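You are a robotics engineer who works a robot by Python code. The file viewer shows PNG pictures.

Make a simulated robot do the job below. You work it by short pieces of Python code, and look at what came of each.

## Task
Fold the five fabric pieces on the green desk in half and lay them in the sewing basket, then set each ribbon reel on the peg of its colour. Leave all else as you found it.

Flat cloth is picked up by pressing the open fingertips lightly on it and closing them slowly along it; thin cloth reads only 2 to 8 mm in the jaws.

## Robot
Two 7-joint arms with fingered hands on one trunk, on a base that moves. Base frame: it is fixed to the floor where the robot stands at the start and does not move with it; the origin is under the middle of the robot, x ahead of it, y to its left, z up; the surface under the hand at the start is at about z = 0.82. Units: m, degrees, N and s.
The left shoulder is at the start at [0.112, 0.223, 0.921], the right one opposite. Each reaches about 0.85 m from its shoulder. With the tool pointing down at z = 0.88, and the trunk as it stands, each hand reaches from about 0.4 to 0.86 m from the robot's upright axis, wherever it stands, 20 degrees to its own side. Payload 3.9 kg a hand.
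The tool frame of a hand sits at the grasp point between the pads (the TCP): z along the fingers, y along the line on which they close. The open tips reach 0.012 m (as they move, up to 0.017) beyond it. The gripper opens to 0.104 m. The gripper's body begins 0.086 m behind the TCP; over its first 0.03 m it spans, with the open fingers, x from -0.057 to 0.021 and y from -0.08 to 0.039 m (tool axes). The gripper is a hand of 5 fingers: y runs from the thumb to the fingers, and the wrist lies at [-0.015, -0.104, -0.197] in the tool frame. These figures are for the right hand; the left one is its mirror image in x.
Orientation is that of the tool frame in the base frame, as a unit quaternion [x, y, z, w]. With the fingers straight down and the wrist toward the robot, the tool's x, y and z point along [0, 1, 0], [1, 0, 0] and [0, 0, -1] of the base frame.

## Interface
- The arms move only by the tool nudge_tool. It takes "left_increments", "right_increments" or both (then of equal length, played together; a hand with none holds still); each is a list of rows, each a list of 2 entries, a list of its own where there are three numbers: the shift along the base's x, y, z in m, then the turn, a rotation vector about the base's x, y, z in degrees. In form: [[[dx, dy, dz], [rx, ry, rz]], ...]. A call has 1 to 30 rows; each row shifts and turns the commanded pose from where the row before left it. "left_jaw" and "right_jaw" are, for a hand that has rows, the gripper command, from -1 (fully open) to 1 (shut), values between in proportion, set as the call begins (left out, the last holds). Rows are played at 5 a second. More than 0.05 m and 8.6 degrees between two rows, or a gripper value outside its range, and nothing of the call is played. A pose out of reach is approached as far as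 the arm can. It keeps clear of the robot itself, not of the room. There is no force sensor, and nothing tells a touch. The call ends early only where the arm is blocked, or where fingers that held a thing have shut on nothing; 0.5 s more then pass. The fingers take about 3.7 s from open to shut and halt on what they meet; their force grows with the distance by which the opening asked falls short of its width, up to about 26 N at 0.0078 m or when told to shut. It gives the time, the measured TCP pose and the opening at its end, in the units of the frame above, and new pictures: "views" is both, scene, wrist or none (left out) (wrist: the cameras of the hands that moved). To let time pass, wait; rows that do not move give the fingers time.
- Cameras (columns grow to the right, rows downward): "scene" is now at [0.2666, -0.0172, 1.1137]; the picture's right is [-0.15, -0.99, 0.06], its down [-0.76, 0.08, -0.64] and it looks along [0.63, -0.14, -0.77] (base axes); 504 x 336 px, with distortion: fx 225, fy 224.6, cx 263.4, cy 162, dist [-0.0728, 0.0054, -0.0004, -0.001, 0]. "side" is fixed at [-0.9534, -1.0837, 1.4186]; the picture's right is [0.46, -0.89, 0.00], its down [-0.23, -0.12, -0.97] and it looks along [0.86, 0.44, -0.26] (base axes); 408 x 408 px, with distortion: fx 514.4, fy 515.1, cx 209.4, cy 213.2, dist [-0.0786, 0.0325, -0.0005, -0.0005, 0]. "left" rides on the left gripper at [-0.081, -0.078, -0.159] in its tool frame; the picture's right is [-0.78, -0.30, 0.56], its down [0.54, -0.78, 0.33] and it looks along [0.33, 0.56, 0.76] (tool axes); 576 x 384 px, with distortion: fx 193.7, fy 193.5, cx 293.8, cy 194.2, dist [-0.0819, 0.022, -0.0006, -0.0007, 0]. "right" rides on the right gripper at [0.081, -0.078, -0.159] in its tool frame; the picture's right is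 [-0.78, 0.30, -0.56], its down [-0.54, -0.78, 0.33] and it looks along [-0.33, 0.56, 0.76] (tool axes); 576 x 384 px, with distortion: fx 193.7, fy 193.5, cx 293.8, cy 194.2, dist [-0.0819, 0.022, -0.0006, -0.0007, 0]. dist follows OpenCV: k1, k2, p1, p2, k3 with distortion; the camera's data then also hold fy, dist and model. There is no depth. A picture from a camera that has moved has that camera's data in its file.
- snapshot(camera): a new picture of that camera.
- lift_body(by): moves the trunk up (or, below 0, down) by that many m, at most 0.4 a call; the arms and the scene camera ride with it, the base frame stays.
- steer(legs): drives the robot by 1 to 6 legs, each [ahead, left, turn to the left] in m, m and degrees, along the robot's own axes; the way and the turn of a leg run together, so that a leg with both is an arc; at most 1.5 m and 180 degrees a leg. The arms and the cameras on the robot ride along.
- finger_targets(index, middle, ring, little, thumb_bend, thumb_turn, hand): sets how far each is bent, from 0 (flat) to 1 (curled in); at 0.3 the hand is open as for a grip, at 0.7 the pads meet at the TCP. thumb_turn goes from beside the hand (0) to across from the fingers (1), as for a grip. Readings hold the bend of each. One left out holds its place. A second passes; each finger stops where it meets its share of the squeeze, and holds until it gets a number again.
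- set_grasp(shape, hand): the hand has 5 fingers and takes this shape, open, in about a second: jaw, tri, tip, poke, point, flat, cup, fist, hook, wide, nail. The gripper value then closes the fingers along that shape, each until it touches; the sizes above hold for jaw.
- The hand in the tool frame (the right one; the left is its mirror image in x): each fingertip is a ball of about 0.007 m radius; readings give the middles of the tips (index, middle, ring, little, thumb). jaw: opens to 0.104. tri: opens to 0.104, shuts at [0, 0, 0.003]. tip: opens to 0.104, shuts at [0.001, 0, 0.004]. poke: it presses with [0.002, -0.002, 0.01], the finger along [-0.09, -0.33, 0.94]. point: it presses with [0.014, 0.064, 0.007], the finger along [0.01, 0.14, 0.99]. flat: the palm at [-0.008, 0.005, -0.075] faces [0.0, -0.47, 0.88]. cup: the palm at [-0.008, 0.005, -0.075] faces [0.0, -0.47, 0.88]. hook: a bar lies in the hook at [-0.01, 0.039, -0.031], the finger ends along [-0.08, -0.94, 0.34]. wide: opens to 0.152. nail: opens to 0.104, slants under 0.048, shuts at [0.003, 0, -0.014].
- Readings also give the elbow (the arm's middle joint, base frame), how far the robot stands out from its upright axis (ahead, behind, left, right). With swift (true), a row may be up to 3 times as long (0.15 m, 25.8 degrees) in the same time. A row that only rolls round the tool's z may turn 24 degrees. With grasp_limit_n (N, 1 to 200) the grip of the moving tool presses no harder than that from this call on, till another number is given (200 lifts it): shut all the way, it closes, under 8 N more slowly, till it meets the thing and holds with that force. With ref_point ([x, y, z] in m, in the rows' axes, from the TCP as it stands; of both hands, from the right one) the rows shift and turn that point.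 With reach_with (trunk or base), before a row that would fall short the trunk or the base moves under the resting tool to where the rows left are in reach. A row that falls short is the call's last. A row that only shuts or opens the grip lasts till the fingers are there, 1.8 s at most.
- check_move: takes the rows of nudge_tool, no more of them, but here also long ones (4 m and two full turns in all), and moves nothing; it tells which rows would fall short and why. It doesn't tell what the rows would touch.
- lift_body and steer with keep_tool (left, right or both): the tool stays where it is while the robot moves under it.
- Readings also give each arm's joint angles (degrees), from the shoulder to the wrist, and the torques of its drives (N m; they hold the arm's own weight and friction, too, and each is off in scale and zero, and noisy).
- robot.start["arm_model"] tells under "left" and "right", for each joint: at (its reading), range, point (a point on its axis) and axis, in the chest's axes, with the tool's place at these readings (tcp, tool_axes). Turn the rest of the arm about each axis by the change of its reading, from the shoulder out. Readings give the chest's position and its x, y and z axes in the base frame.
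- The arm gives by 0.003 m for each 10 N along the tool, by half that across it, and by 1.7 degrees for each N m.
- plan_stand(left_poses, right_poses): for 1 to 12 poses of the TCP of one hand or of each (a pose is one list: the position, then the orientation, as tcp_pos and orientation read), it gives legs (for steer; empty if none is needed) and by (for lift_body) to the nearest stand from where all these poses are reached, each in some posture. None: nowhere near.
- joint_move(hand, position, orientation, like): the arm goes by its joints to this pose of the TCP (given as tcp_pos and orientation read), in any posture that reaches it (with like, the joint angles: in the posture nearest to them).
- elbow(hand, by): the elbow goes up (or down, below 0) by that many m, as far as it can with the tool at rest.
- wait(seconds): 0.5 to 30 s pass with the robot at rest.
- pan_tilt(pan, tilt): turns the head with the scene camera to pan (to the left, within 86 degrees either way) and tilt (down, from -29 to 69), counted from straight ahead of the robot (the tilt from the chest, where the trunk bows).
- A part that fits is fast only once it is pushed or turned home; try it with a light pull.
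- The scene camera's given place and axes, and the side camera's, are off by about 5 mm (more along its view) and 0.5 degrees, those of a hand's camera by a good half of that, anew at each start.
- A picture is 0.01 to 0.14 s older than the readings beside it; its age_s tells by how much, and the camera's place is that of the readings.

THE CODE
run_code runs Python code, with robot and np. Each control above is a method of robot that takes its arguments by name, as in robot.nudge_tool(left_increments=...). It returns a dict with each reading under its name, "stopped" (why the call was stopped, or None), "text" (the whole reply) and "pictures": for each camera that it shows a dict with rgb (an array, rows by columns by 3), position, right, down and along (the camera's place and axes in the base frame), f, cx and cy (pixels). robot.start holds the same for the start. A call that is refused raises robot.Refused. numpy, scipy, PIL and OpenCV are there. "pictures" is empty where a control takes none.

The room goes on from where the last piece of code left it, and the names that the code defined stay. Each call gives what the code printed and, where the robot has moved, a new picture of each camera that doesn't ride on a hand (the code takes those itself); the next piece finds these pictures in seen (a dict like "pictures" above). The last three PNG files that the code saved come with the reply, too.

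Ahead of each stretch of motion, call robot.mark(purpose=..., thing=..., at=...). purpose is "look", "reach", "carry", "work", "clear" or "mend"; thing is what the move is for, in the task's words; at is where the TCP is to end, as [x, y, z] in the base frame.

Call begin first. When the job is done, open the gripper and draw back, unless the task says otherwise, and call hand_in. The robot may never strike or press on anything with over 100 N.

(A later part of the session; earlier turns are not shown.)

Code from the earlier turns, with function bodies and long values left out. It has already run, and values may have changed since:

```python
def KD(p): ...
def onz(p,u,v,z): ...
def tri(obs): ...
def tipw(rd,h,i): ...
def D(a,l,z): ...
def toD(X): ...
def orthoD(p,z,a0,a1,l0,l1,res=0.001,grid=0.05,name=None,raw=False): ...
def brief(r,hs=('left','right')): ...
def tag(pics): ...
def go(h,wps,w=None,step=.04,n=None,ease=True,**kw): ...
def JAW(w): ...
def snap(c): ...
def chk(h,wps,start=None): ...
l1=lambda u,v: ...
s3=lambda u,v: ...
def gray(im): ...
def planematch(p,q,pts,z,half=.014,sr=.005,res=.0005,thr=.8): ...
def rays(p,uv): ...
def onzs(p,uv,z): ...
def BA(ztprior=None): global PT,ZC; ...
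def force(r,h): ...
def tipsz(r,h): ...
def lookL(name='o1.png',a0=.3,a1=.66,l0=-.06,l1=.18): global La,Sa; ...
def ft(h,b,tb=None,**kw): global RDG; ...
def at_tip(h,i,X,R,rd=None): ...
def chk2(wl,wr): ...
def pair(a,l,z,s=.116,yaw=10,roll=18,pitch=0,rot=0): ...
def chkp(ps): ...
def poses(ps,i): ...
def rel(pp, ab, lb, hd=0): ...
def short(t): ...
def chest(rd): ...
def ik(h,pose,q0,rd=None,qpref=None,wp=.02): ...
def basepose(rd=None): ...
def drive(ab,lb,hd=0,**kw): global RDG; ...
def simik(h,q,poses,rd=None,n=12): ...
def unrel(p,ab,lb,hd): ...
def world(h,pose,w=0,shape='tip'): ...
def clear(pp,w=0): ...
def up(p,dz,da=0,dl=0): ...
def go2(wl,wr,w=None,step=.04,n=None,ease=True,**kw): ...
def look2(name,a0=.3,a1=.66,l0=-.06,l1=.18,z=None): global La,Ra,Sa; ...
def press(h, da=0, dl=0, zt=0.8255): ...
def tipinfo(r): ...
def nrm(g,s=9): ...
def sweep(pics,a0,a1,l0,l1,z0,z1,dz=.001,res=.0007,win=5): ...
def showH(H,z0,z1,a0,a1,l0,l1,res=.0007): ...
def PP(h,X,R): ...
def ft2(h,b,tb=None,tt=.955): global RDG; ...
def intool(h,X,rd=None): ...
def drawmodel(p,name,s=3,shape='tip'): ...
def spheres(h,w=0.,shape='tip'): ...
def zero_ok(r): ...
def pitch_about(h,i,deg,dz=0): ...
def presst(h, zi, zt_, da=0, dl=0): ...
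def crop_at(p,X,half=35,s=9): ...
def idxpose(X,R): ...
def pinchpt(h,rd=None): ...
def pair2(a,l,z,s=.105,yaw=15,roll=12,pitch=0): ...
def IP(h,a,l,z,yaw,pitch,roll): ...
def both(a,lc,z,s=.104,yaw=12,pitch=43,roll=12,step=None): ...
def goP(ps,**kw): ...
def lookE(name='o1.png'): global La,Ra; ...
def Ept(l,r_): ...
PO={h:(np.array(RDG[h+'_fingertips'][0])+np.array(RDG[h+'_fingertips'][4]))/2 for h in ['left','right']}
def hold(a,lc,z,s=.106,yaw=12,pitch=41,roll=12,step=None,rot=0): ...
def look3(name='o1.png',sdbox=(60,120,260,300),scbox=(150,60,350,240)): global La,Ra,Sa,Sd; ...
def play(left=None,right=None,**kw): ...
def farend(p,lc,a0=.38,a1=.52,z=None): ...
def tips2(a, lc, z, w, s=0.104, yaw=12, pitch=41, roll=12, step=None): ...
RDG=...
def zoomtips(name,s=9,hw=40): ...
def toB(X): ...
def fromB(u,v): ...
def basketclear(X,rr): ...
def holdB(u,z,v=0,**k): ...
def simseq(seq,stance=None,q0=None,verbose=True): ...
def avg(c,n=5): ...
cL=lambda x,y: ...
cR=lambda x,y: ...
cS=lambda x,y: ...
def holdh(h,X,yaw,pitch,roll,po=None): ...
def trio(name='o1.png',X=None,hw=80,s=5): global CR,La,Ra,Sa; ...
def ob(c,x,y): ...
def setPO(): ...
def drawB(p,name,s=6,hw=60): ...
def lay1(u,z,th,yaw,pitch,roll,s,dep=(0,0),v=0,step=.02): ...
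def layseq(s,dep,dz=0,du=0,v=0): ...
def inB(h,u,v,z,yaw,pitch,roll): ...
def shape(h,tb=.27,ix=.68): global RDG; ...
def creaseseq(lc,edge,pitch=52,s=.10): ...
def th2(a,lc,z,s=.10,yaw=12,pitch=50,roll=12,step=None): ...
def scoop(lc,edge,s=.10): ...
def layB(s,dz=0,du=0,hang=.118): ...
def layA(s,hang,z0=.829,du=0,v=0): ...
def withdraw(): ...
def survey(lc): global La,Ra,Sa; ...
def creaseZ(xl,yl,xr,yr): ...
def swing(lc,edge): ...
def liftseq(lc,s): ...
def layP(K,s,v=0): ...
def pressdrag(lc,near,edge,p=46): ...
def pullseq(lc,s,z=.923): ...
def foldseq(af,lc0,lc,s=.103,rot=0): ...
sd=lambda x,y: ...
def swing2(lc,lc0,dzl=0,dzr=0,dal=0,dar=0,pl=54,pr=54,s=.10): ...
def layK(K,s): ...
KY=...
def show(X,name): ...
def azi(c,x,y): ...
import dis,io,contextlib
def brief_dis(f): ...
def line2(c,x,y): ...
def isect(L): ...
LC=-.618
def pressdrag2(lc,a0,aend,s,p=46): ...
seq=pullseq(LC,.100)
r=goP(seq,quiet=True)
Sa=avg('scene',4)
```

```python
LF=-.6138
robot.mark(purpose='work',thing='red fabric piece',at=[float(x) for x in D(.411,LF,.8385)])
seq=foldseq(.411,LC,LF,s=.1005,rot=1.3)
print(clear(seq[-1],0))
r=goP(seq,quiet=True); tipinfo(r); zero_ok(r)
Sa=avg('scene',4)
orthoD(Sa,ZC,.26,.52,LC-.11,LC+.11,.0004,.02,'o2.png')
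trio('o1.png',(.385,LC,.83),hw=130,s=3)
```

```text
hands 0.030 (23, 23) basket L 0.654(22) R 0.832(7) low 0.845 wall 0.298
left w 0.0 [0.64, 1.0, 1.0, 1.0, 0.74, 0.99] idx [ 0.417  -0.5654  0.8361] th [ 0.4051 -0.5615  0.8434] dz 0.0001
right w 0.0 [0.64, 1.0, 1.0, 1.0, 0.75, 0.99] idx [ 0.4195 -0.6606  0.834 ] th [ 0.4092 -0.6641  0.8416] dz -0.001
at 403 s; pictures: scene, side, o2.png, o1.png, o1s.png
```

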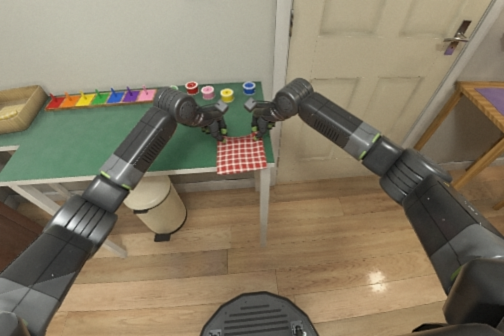

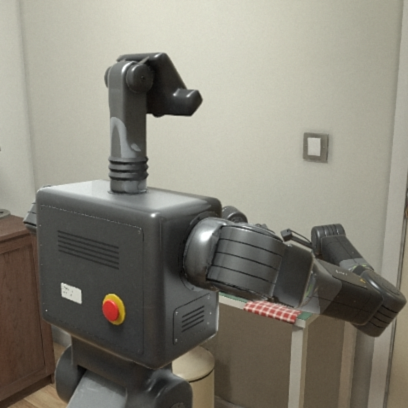

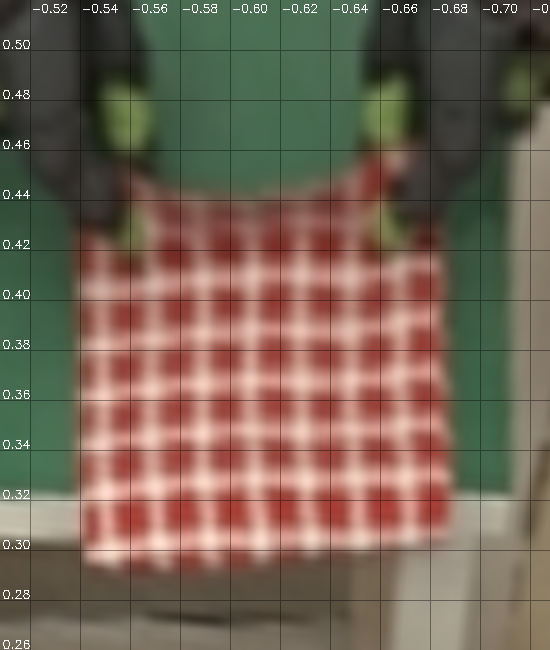

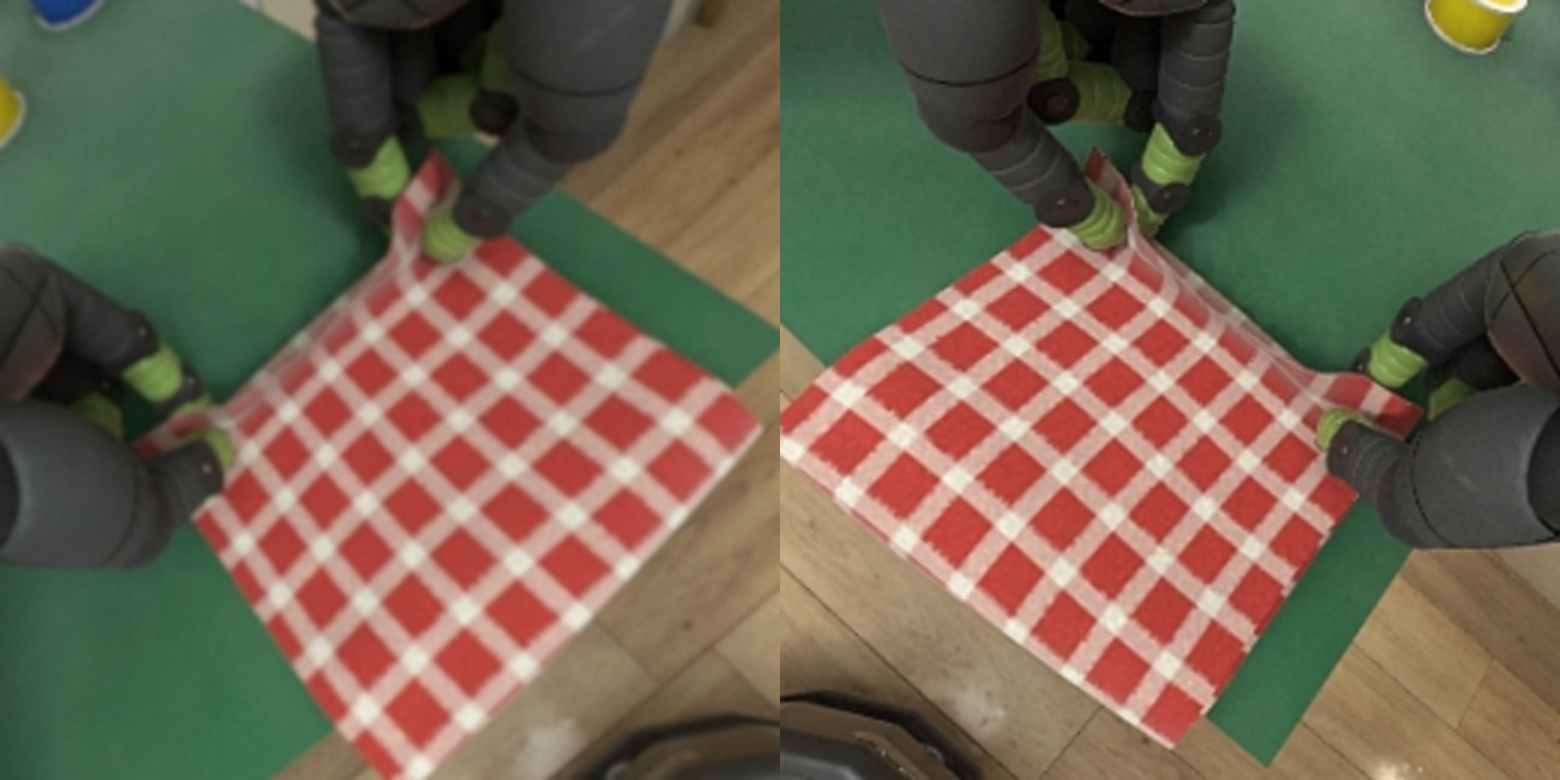

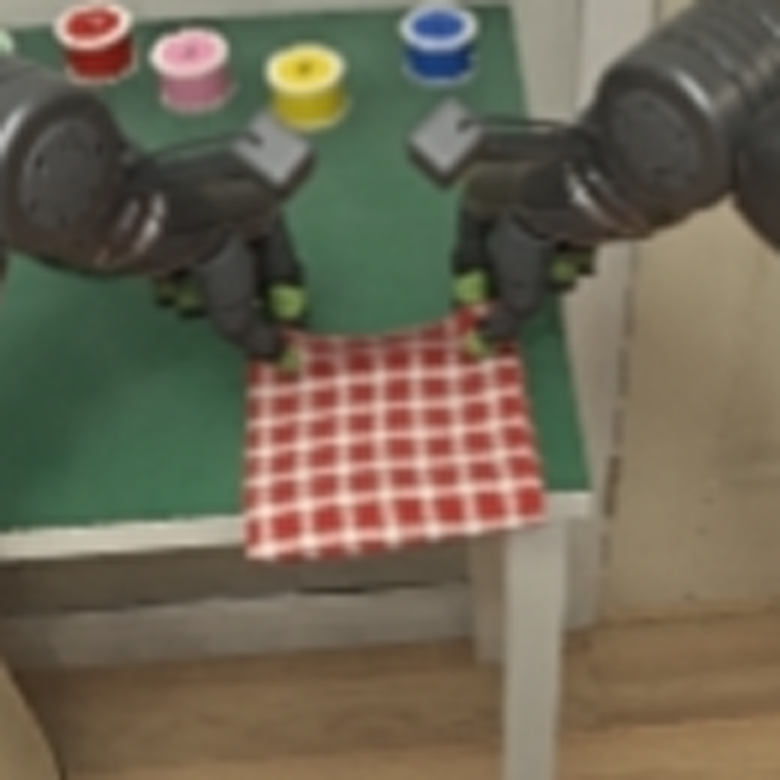

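```python
r=ft2('left',.34,.72); r=ft2('right',.34,.72); tipinfo(r)
Sa=avg('scene',4)
orthoD(Sa,ZC,.26,.52,LC-.11,LC+.11,.0004,.02,'o2.png')
trio('o1.png',(.36,LC,.83),hw=150,s=3)
```

```text
left w 0.0442 [0.33, 1.0, 1.0, 1.0, 0.75, 0.99] idx [ 0.4566 -0.575   0.8327] th [ 0.3991 -0.5601  0.8381] dz -0.0002
right w 0.0422 [0.34, 1.0, 1.0, 1.0, 0.73, 0.99] idx [ 0.4558 -0.6489  0.832 ] th [ 0.4024 -0.6672  0.8392] dz -0.0009
at 407 s; pictures: scene, side, o2.png, o1.png, o1s.png
```

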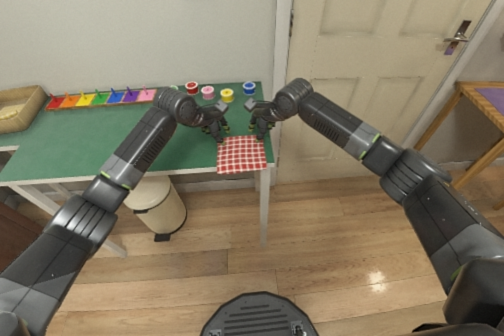

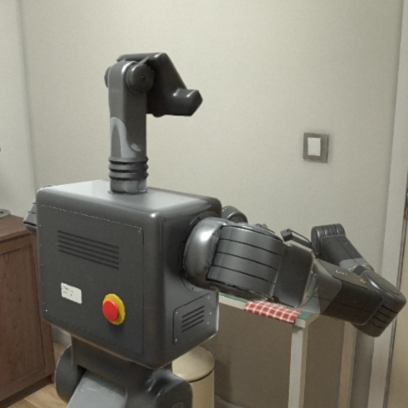

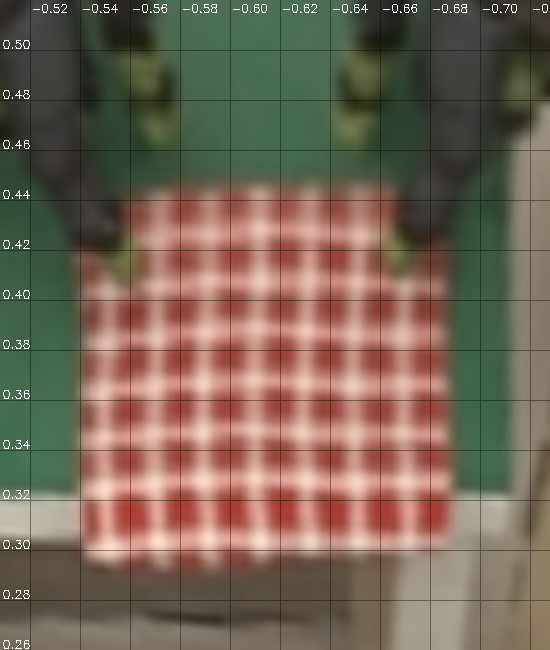

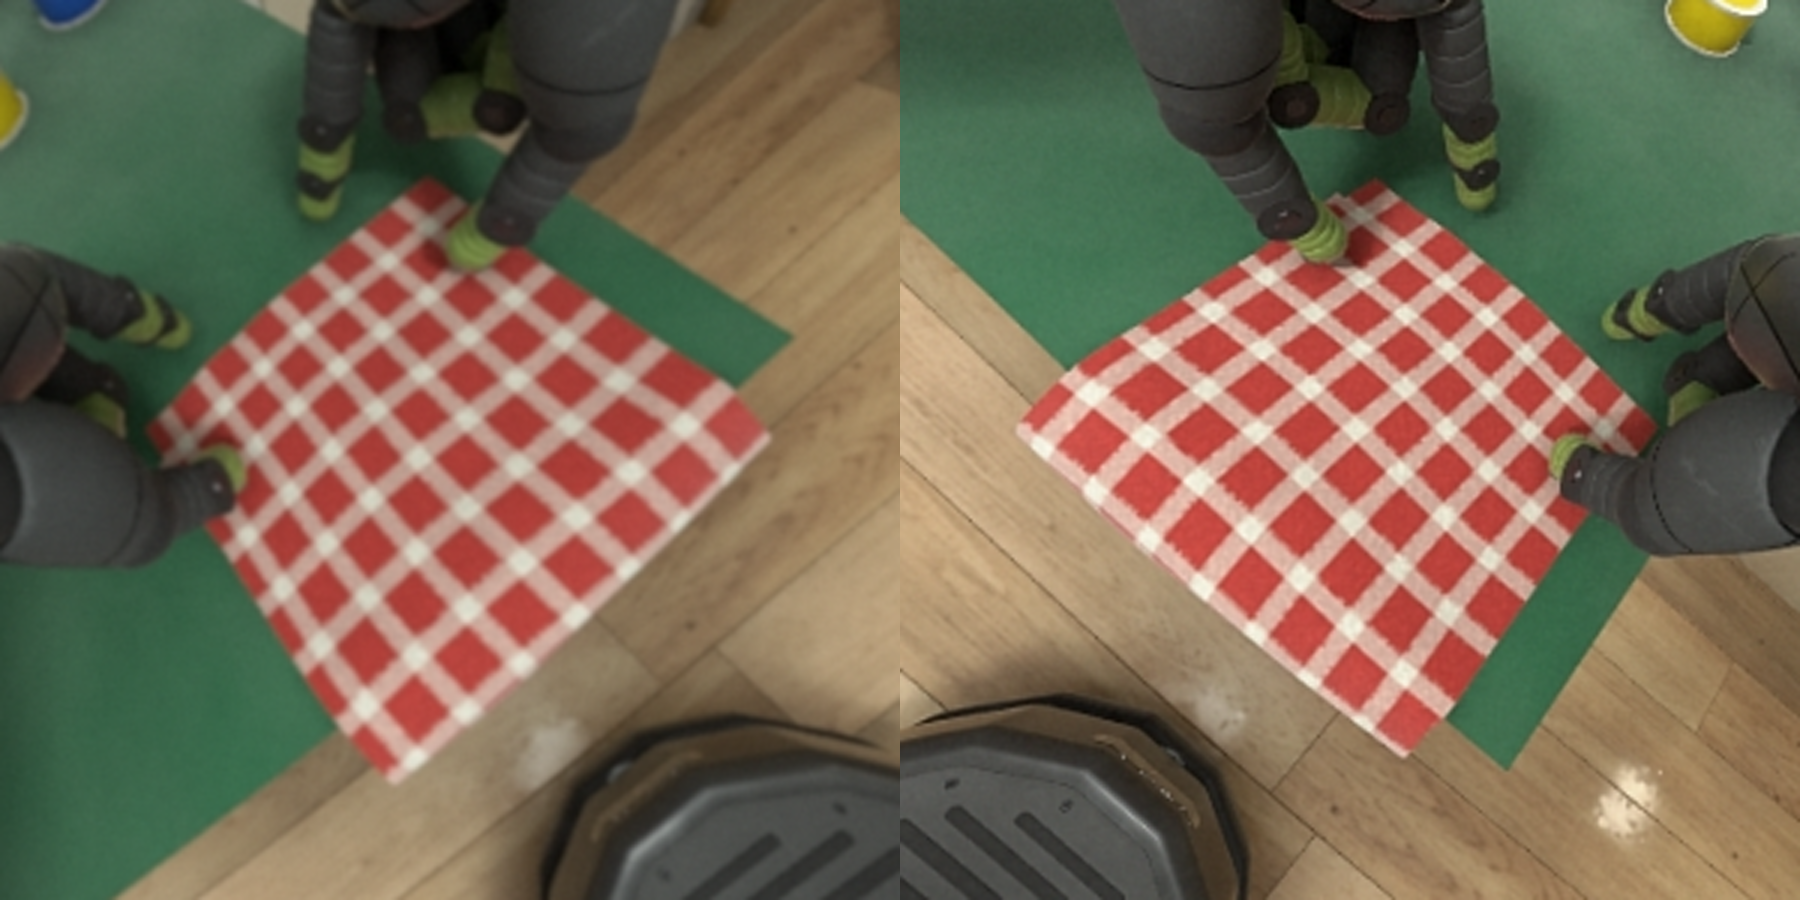

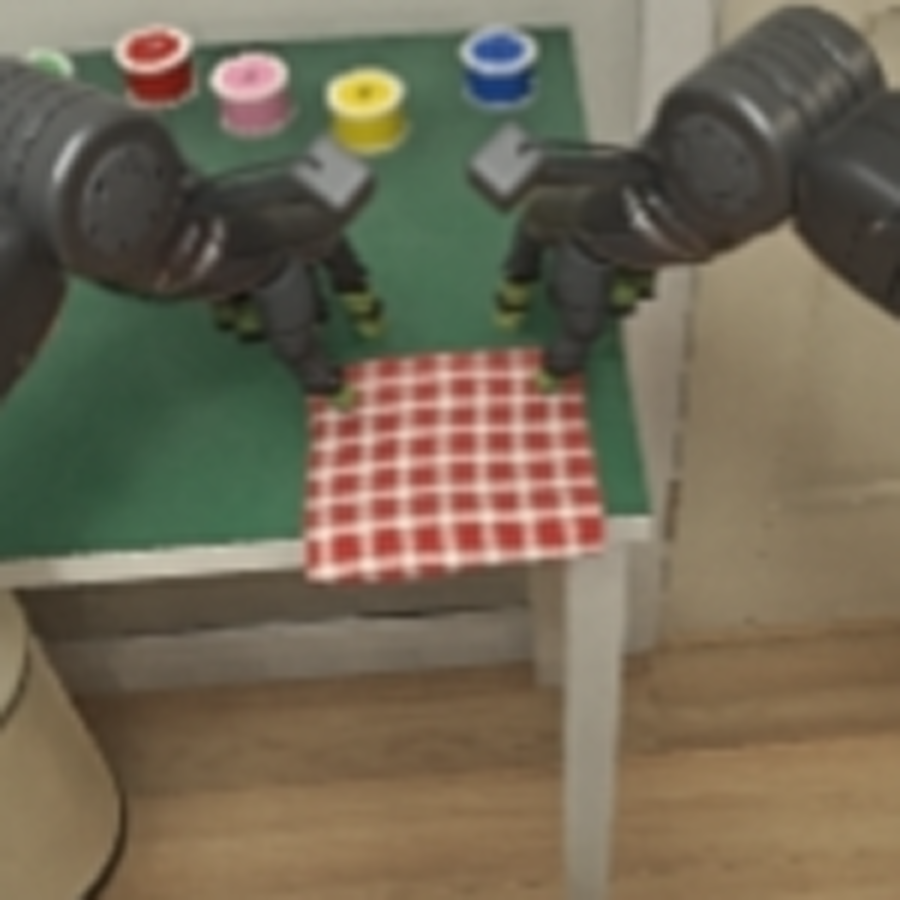

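```python
for nm,(pl,pr) in {'Lcrease':((393,782),(1017,432)),'Rcrease':((771,437),(1408,757)),'Lfar':((148,428),(1378,180)),'Rfar':((430,176),(1660,427))}.items():
    X,e=tri([ob('left',*pl),ob('right',*pr)]); print(nm,toD(X),e)
p=ob('right',1338,193); print('lower L corner',toD(onz(*p,.8195)))
brief_dis(th2)
c=[k for k in swing2.__code__.co_consts if hasattr(k,'co_name')][0]
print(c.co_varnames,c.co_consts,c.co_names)
import types
print(' '.join((i.argrepr or i.opname) for i in dis.get_instructions(c) if i.opname not in('RESUME','PUSH_NULL','CACHE','POP_TOP')))
```

```text
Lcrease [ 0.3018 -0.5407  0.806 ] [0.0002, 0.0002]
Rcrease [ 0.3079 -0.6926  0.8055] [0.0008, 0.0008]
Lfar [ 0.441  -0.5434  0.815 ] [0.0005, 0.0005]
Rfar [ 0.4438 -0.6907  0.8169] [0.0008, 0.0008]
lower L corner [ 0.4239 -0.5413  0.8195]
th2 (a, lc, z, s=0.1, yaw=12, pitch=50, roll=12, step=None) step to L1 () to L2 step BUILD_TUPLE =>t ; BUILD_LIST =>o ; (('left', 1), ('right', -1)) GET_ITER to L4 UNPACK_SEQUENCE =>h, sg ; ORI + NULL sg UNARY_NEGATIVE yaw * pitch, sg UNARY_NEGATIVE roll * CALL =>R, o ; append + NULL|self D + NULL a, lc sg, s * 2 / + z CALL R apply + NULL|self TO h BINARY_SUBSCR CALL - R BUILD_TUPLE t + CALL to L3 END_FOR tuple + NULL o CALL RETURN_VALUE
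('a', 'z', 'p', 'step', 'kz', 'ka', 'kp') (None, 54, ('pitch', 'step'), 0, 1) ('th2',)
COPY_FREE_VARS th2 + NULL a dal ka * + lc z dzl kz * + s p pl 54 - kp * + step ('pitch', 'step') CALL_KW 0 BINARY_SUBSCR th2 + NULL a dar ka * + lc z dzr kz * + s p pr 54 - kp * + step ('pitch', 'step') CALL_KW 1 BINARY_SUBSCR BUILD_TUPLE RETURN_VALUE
at 407 s; pictures: none, as the robot has not moved
```

```python
LC2=-.6165
robot.mark(purpose='reach',thing='red fabric piece',at=[float(x) for x in D(.311,LC2,.818)])
sq=swing2(LC2,LF)
r=goP(sq[:5],quiet=True); tipinfo(r); zero_ok(r)
trio('o1.png',(.31,LC,.81),hw=100,s=4)
```

```text
left w 0.0442 [0.33, 1.0, 1.0, 1.0, 0.75, 0.99] idx [ 0.3326 -0.5732  0.8336] th [ 0.296  -0.565   0.7862] dz -0.0008
right w 0.0439 [0.34, 1.0, 1.0, 1.0, 0.74, 0.99] idx [ 0.3322 -0.6585  0.8335] th [ 0.2963 -0.6653  0.7868] dz -0.0005
at 411 s; pictures: scene, side, o1.png, o1s.png
```

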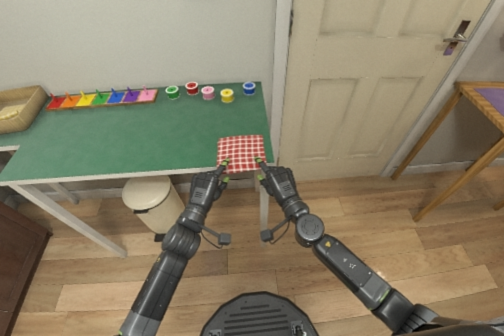

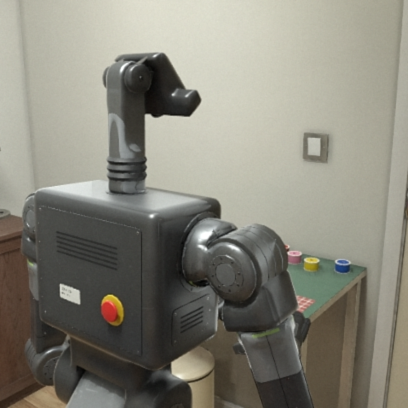

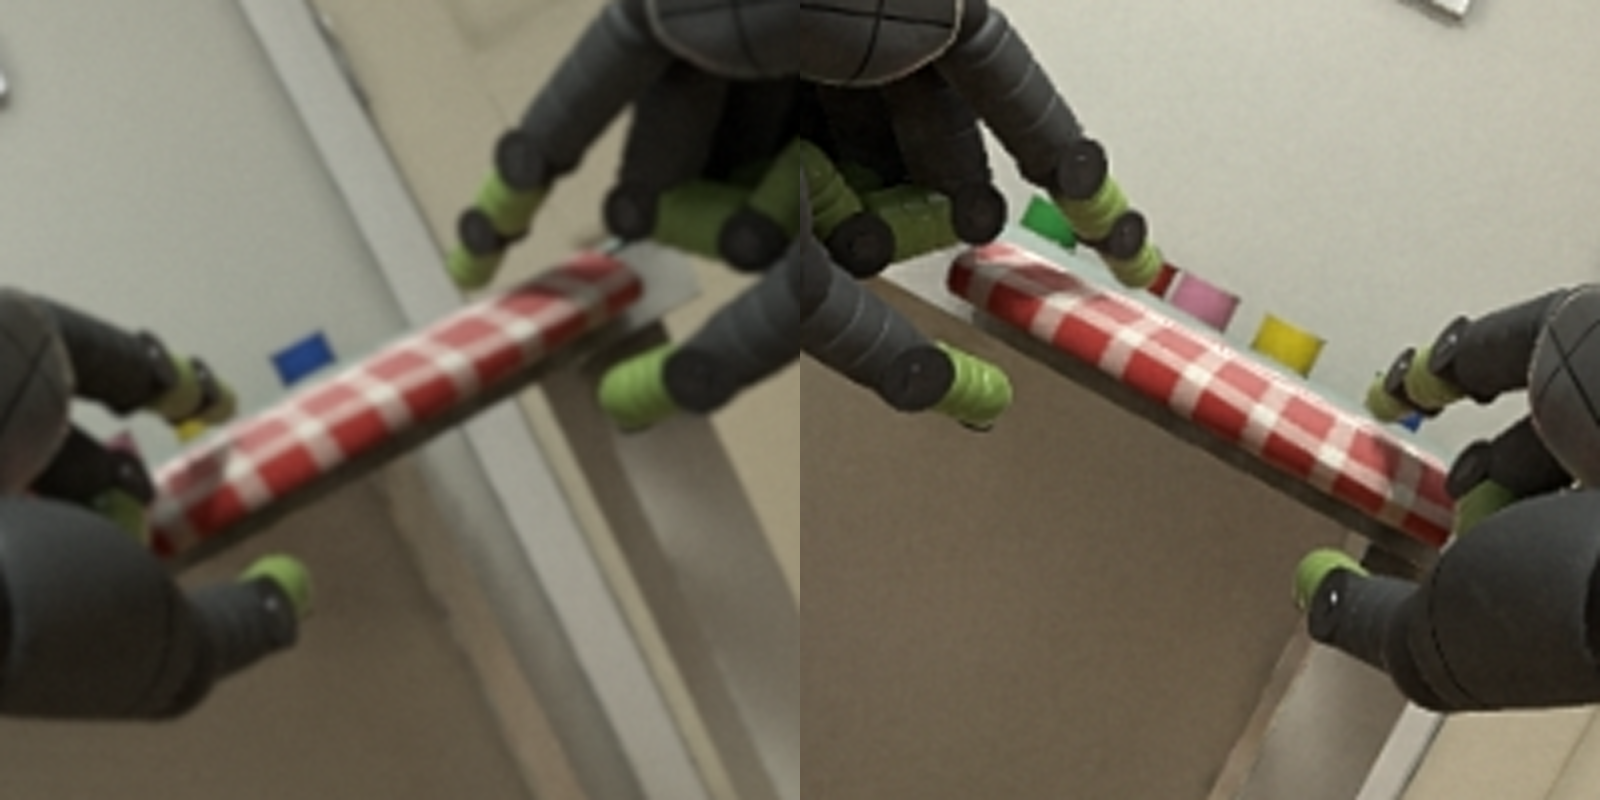

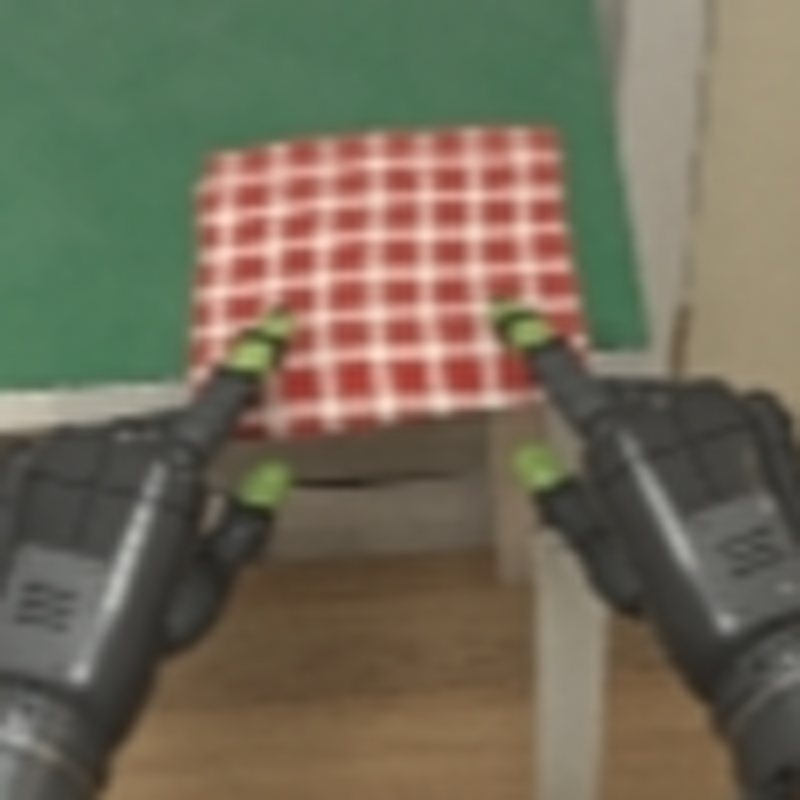

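```python
def tt(al,zl,ar,zr,p,step): return (th2(al,LC2,zl,.10,pitch=p,step=step)[0],th2(ar,LC2,zr,.10,pitch=p,step=step)[1])
sq2=[tt(.310,.791,.311,.791,54,.01),tt(.311,.803,.3122,.803,54,.01),tt(.309,.816,.3118,.818,53,.008)]
r=goP(sq2,quiet=True); tipinfo(r); ok=zero_ok(r)
if ok:
    r=ft2('left',.75,.73); r=ft2('right',.75,.73); tipinfo(r)
trio('o1.png',(.31,LC,.81),hw=100,s=4)
```

```text
left w 0.0442 [0.33, 1.0, 1.0, 1.0, 0.75, 0.99] idx [ 0.3462 -0.5733  0.8628] th [ 0.309  -0.565   0.8158] dz -0.0002
right w 0.0439 [0.34, 1.0, 1.0, 1.0, 0.74, 0.99] idx [ 0.3487 -0.6588  0.8647] th [ 0.3123 -0.6655  0.8183] dz 0.0
left w 0.0 [0.71, 1.0, 1.0, 1.0, 0.71, 0.99] idx [ 0.3159 -0.5672  0.8257] th [ 0.309  -0.5648  0.8141] dz -0.0001
right w 0.0 [0.71, 1.0, 1.0, 1.0, 0.72, 0.99] idx [ 0.3196 -0.6633  0.8291] th [ 0.3124 -0.6663  0.8164] dz -0.0002
at 415 s; pictures: scene, side, o1.png, o1s.png
```

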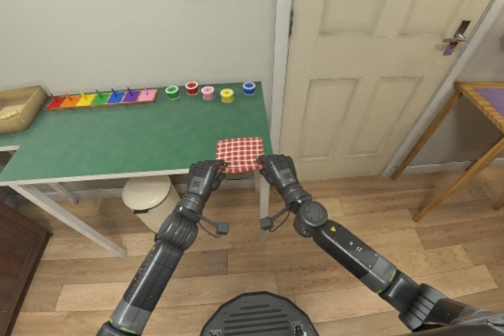

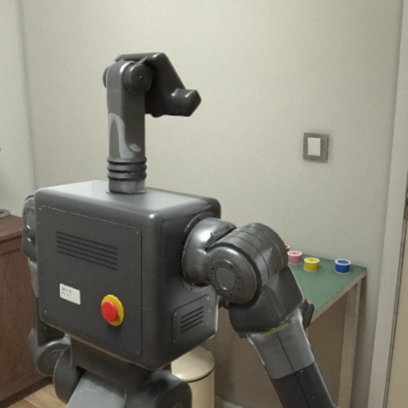

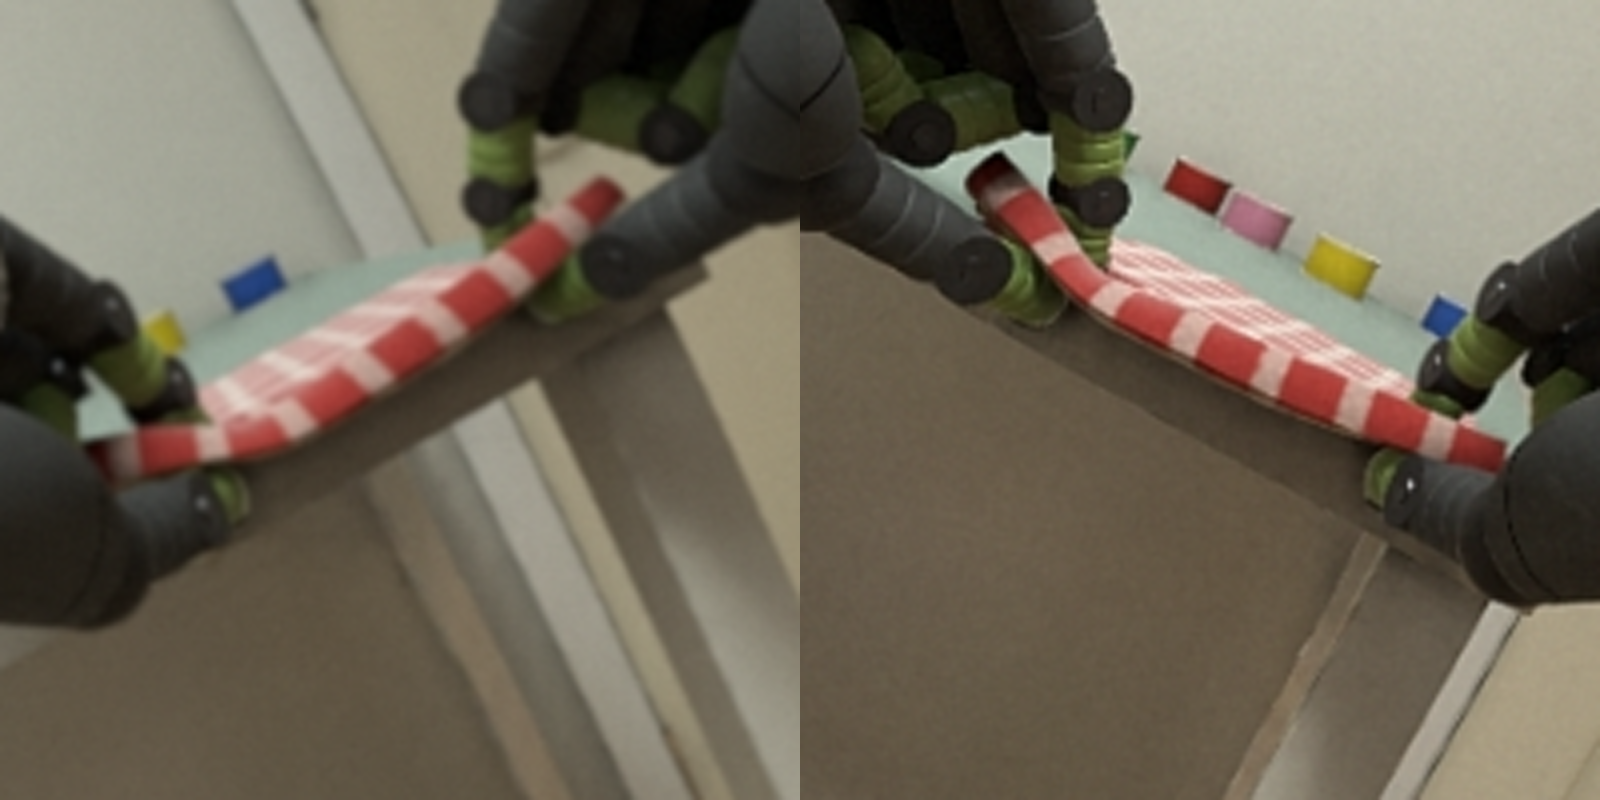

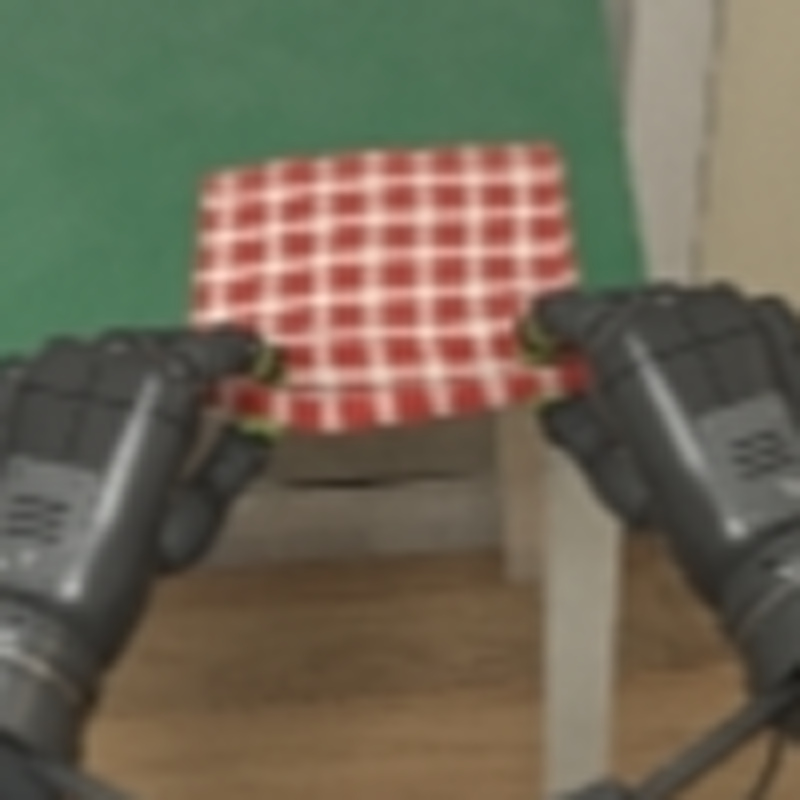

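```python
setPO(); print(PO)
robot.mark(purpose='carry',thing='red fabric piece',at=[float(x) for x in D(*fromB(-.02,0),.872)])
seq=[hold(.309,LC2,.837,s=.099,pitch=50,step=.012)]+liftseq(LC2,.0985)
r=goP(seq,quiet=True); tipinfo(r); zero_ok(r)
trio('o1.png',(.378,LC2,.98),hw=130,s=3)
```

```text
{'left': array([-0.0057,  0.    ,  0.0024]), 'right': array([0.0063, 0.0012, 0.0026])}
left w 0.0 [0.72, 1.0, 1.0, 1.0, 0.69, 0.99] idx [ 0.3812 -0.5679  1.0387] th [ 0.3707 -0.566   1.0301] dz -0.0007
right w 0.0 [0.72, 1.0, 1.0, 1.0, 0.7, 0.99] idx [ 0.3819 -0.6629  1.0371] th [ 0.3707 -0.6652  1.0296] dz -0.001
at 419 s; pictures: scene, side, o1.png, o1s.png
```

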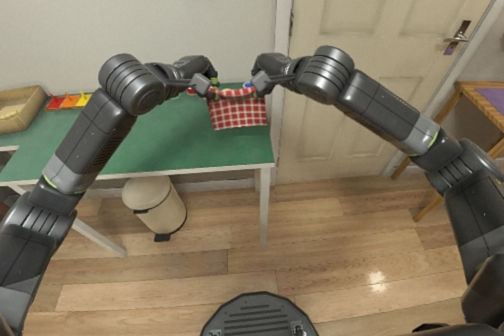

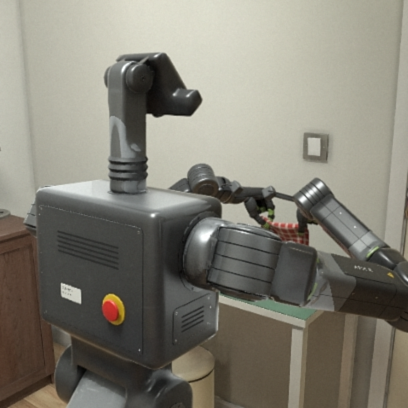

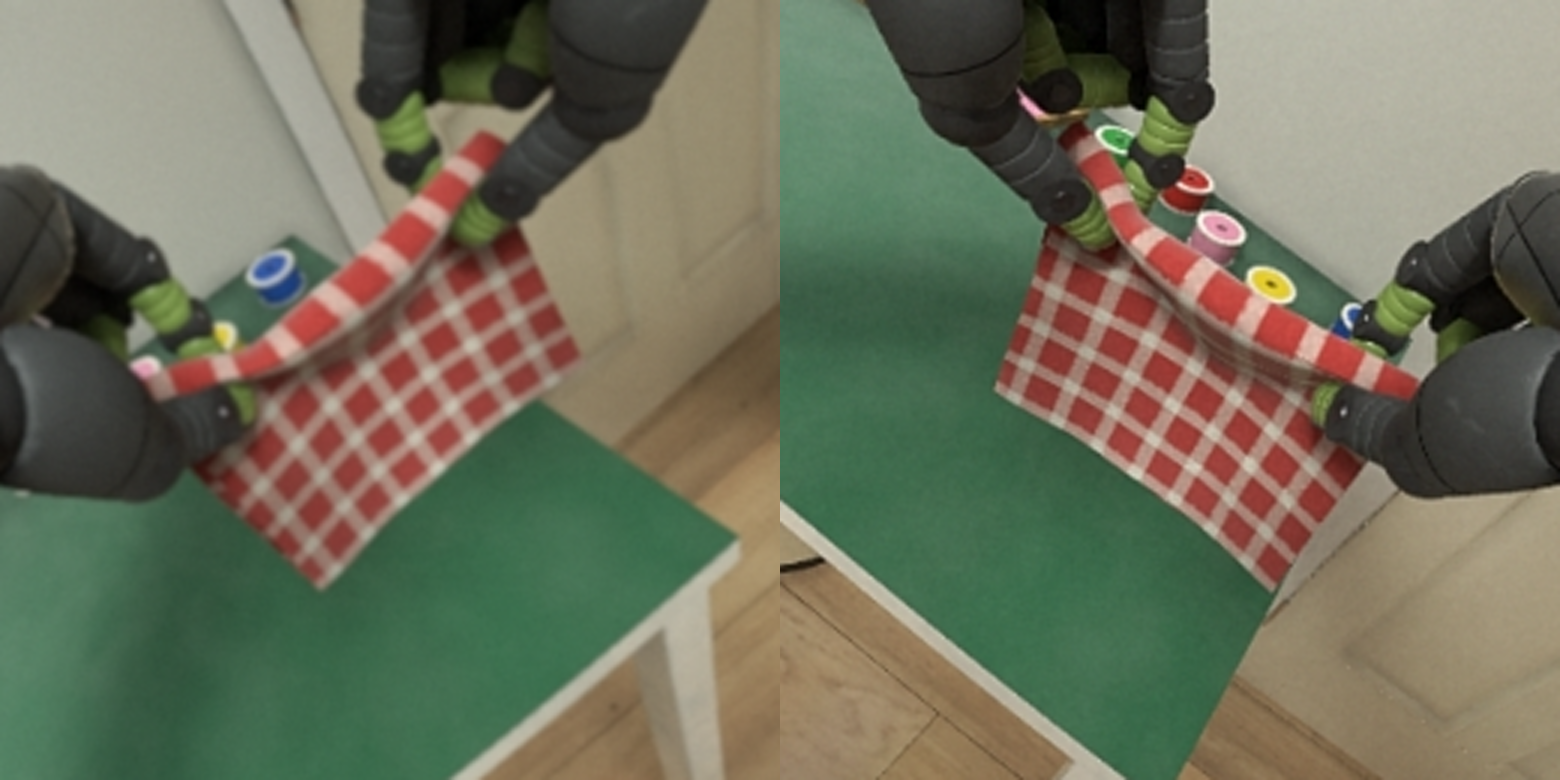

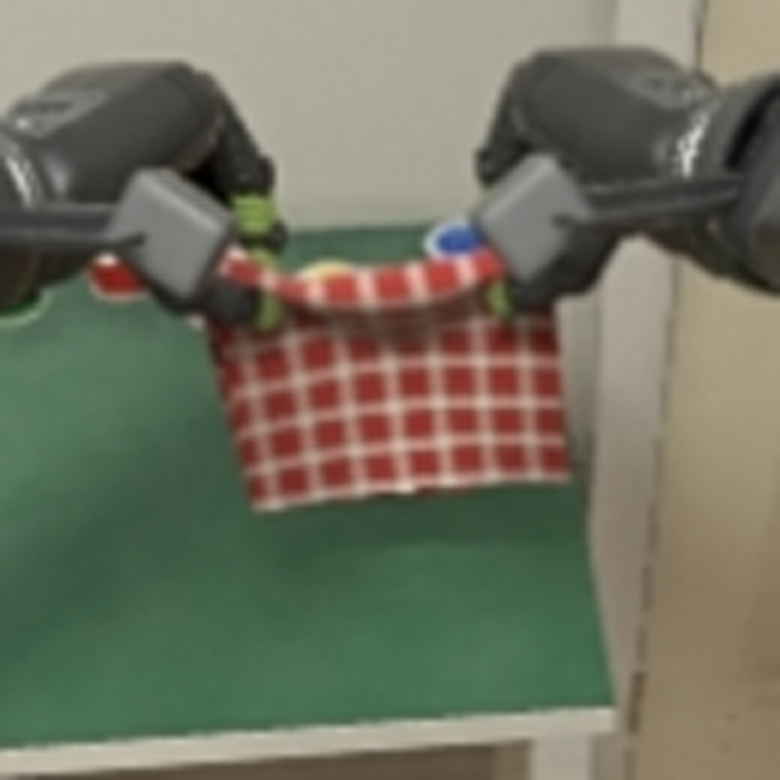

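```python
for nm,(pl,pr) in {'Lb':((320,590),(995,388)),'Rb':((581,355),(1275,592))}.items():
    X,e=tri([ob('left',*pl),ob('right',*pr)]); print(nm,toD(X),e)
r=drive(.008,.11,11)
tipinfo(RDG)
trio('o1.png',(*fromB(-.03,0),.90),hw=130,s=3)
```

```text
Lb [ 0.3708 -0.5475  0.92  ] [0.0011, 0.0011]
Rb [ 0.3725 -0.6954  0.9289] [0.0008, 0.0008]
base [ 0.0089  0.1132 10.6   ] None t 423.2
left w 0.0 [0.72, 1.0, 1.0, 1.0, 0.69, 0.99] idx [0.5627 0.2609 1.0391] th [0.5521 0.2609 1.0304] dz 0.0
right w 0.0 [0.72, 1.0, 1.0, 1.0, 0.7, 0.99] idx [0.5804 0.1674 1.0373] th [0.5698 0.1632 1.0298] dz 0.0
at 424 s; pictures: scene, side, o1.png, o1s.png
```

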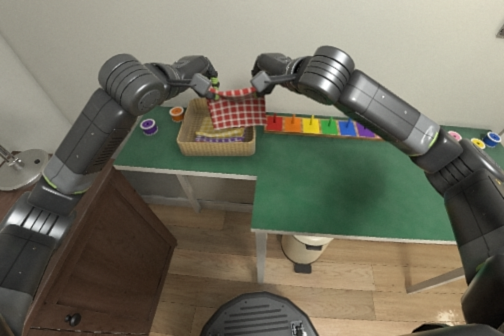

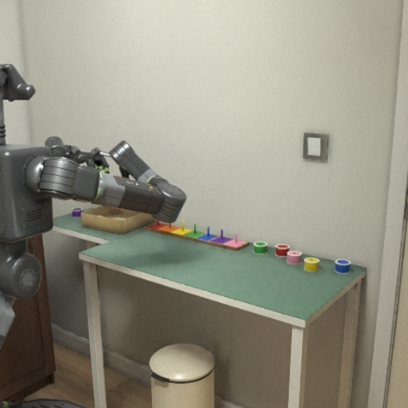

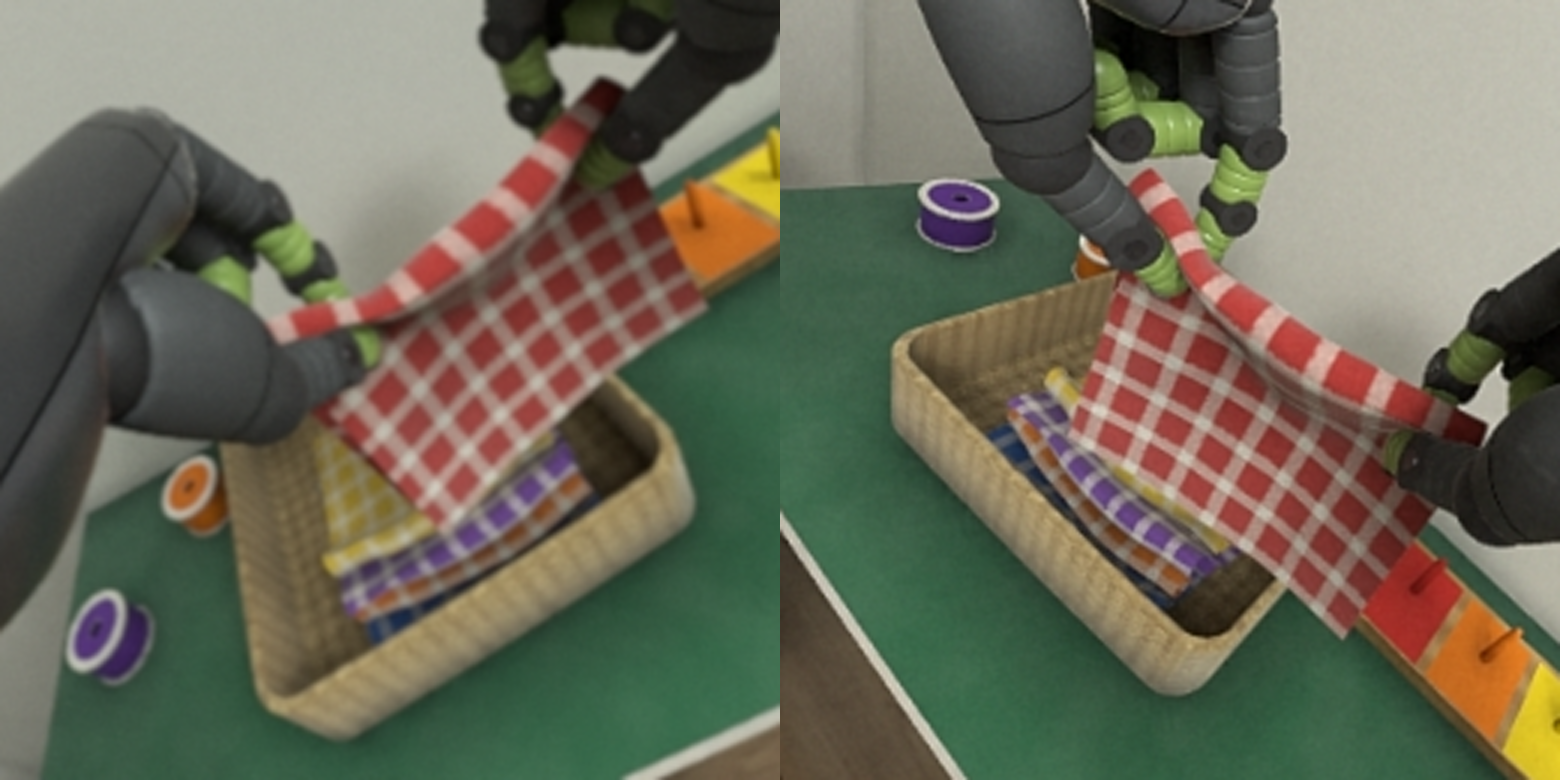

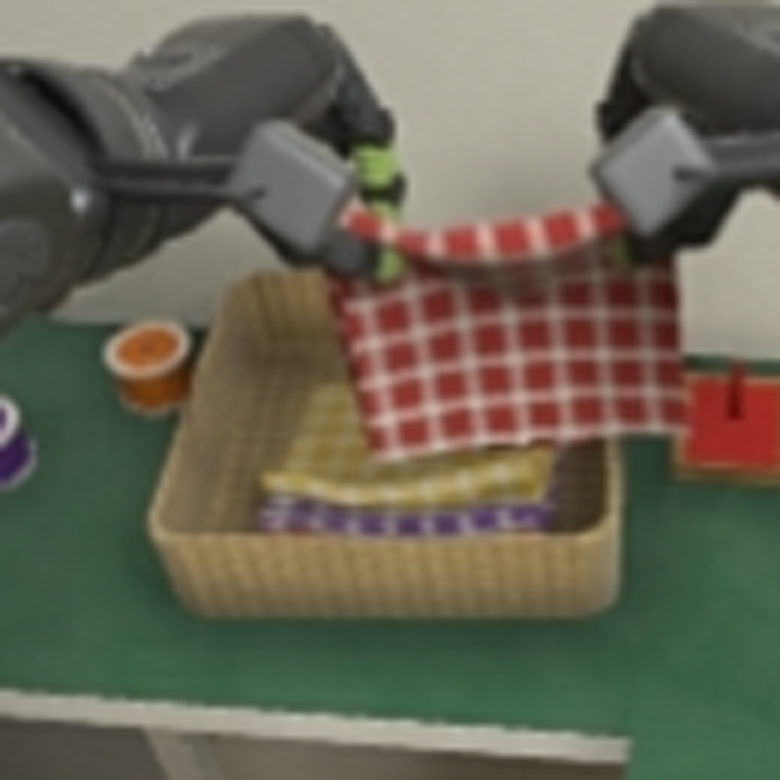

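```python
KR=[(0.038,1.015,.008,.005,17,29,9,.04),(0.061,0.96,.008,.006,18,32,9,.025),(0.061,0.930,.008,.006,19,31,8.5,.015),(0.036,0.908,.006,.004,21,23,7.5,.014),(0.0,0.887,.003,.002,24,12,6,.014),(-0.040,0.872,0,0,27.5,3,5,.012)]
sq=layK(KR,.0945)
simseq(sq)
print('yellow was'); simseq(layK(KY,.0945)[-2:])
print(clear(sq[-1],.04)); print(clear(sq[-1],.055)); print(clear(layK(KY,.0945)[-1],.055))
for h,w in zip(('left','right'),sq[-1]):
    sg=1 if h=='right' else -1
    for y in (-.045,-.062): print(h,y,toB(toD(w[0]+w[1].apply([sg*.007,y,.001]))),toD(w[0]+w[1].apply([sg*.007,y,.001]))[2])
```

```text
l q[67, 25, -41, 72, 55, -47, 6] e0.000 el[0.24, 0.51, 1.03] lamp0.23 r q[74, 14, -61, 74, 26, -50, 49] e0.000 el[0.38, -0.11, 1.06] | hands 0.056 (23, 23) basket L 0.141(0) R 0.137(0) low 1.010 wall 0.039
 l q[63, 22, -41, 63, 61, -36, -5] e0.000 el[0.24, 0.49, 1.01] lamp0.24 r q[69, 12, -62, 66, 20, -38, 50] e0.000 el[0.37, -0.1, 1.03] | hands 0.066 (23, 23) basket L 0.090(0) R 0.083(0) low 0.954 wall 0.017
 l q[62, 22, -42, 60, 63, -35, -10] e0.000 el[0.24, 0.49, 1.0] lamp0.25 r q[67, 12, -63, 63, 20, -35, 49] e0.000 el[0.37, -0.1, 1.02] | hands 0.068 (23, 23) basket L 0.065(5) R 0.059(5) low 0.924 wall 0.016
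 l q[62, 23, -44, 63, 61, -42, -5] e0.000 el[0.23, 0.5, 1.01] lamp0.24 r q[69, 13, -66, 65, 30, -42, 44] e0.000 el[0.37, -0.11, 1.03] | hands 0.061 (23, 23) basket L 0.053(1) R 0.051(12) low 0.905 wall 0.034
 l q[63, 24, -48, 66, 60, -53, -2] e0.000 el[0.23, 0.5, 1.01] lamp0.24 r q[70, 13, -68, 67, 41, -51, 38] e0.000 el[0.38, -0.11, 1.04] | hands 0.046 (23, 23) basket L 0.037(12) R 0.035(14) low 0.888 wall 0.061
 l q[63, 26, -51, 70, 61, -62, -1] e0.000 el[0.23, 0.51, 1.01] lamp0.23 r q[71, 13, -69, 70, 48, -59, 34] e0.000 el[0.38, -0.11, 1.04] | hands 0.033 (23, 23) basket L 0.024(14) R 0.024(14) low 0.876 wall 0.090
yellow was
 l q[63, 23, -47, 63, 60, -52, -4] e0.000 el[0.24, 0.49, 1.01] lamp0.25 r q[70, 12, -67, 65, 41, -50, 36] e0.000 el[0.38, -0.1, 1.03] | hands 0.046 (23, 23) basket L 0.032(14) R 0.029(14) low 0.882 wall 0.054
 l q[63, 23, -50, 66, 61, -61, -3] e0.000 el[0.24, 0.5, 1.01] lamp0.24 r q[71, 12, -68, 65, 48, -58, 31] e0.000 el[0.38, -0.1, 1.04] | hands 0.033 (23, 23) basket L 0.019(14) R 0.019(14) low 0.870 wall 0.078
hands 0.033 (23, 23) basket L 0.024(14) R 0.024(14) low 0.875 wall 0.090
hands 0.033 (23, 23) basket L 0.024(1) R 0.023(1) low 0.875 wall 0.090
hands 0.033 (23, 23) basket L 0.019(14) R 0.019(14) low 0.869 wall 0.078
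left -0.045 [-0.0804  0.067 ] 0.8711961800420329
left -0.062 [-0.0955  0.0749] 0.8703064687859028
right -0.045 [-0.0813 -0.068 ] 0.8711893416899138
right -0.062 [-0.0963 -0.0759] 0.8702996304337837
at 424 s; pictures: none, as the robot has not moved
```

```python
r=goP(sq,quiet=True); tipinfo(r); zero_ok(r)
trio('o1.png',(*fromB(-.01,0),.85),hw=90,s=4)
```

```text
left w 0.0 [0.72, 1.0, 1.0, 1.0, 0.69, 0.99] idx [0.6102 0.3385 0.8744] th [0.5977 0.3427 0.8705] dz -0.0007
right w 0.0 [0.72, 1.0, 1.0, 1.0, 0.7, 0.99] idx [0.6187 0.247  0.8736] th [0.6071 0.2403 0.871 ] dz -0.0002
at 429 s; pictures: scene, side, o1.png, o1s.png
```

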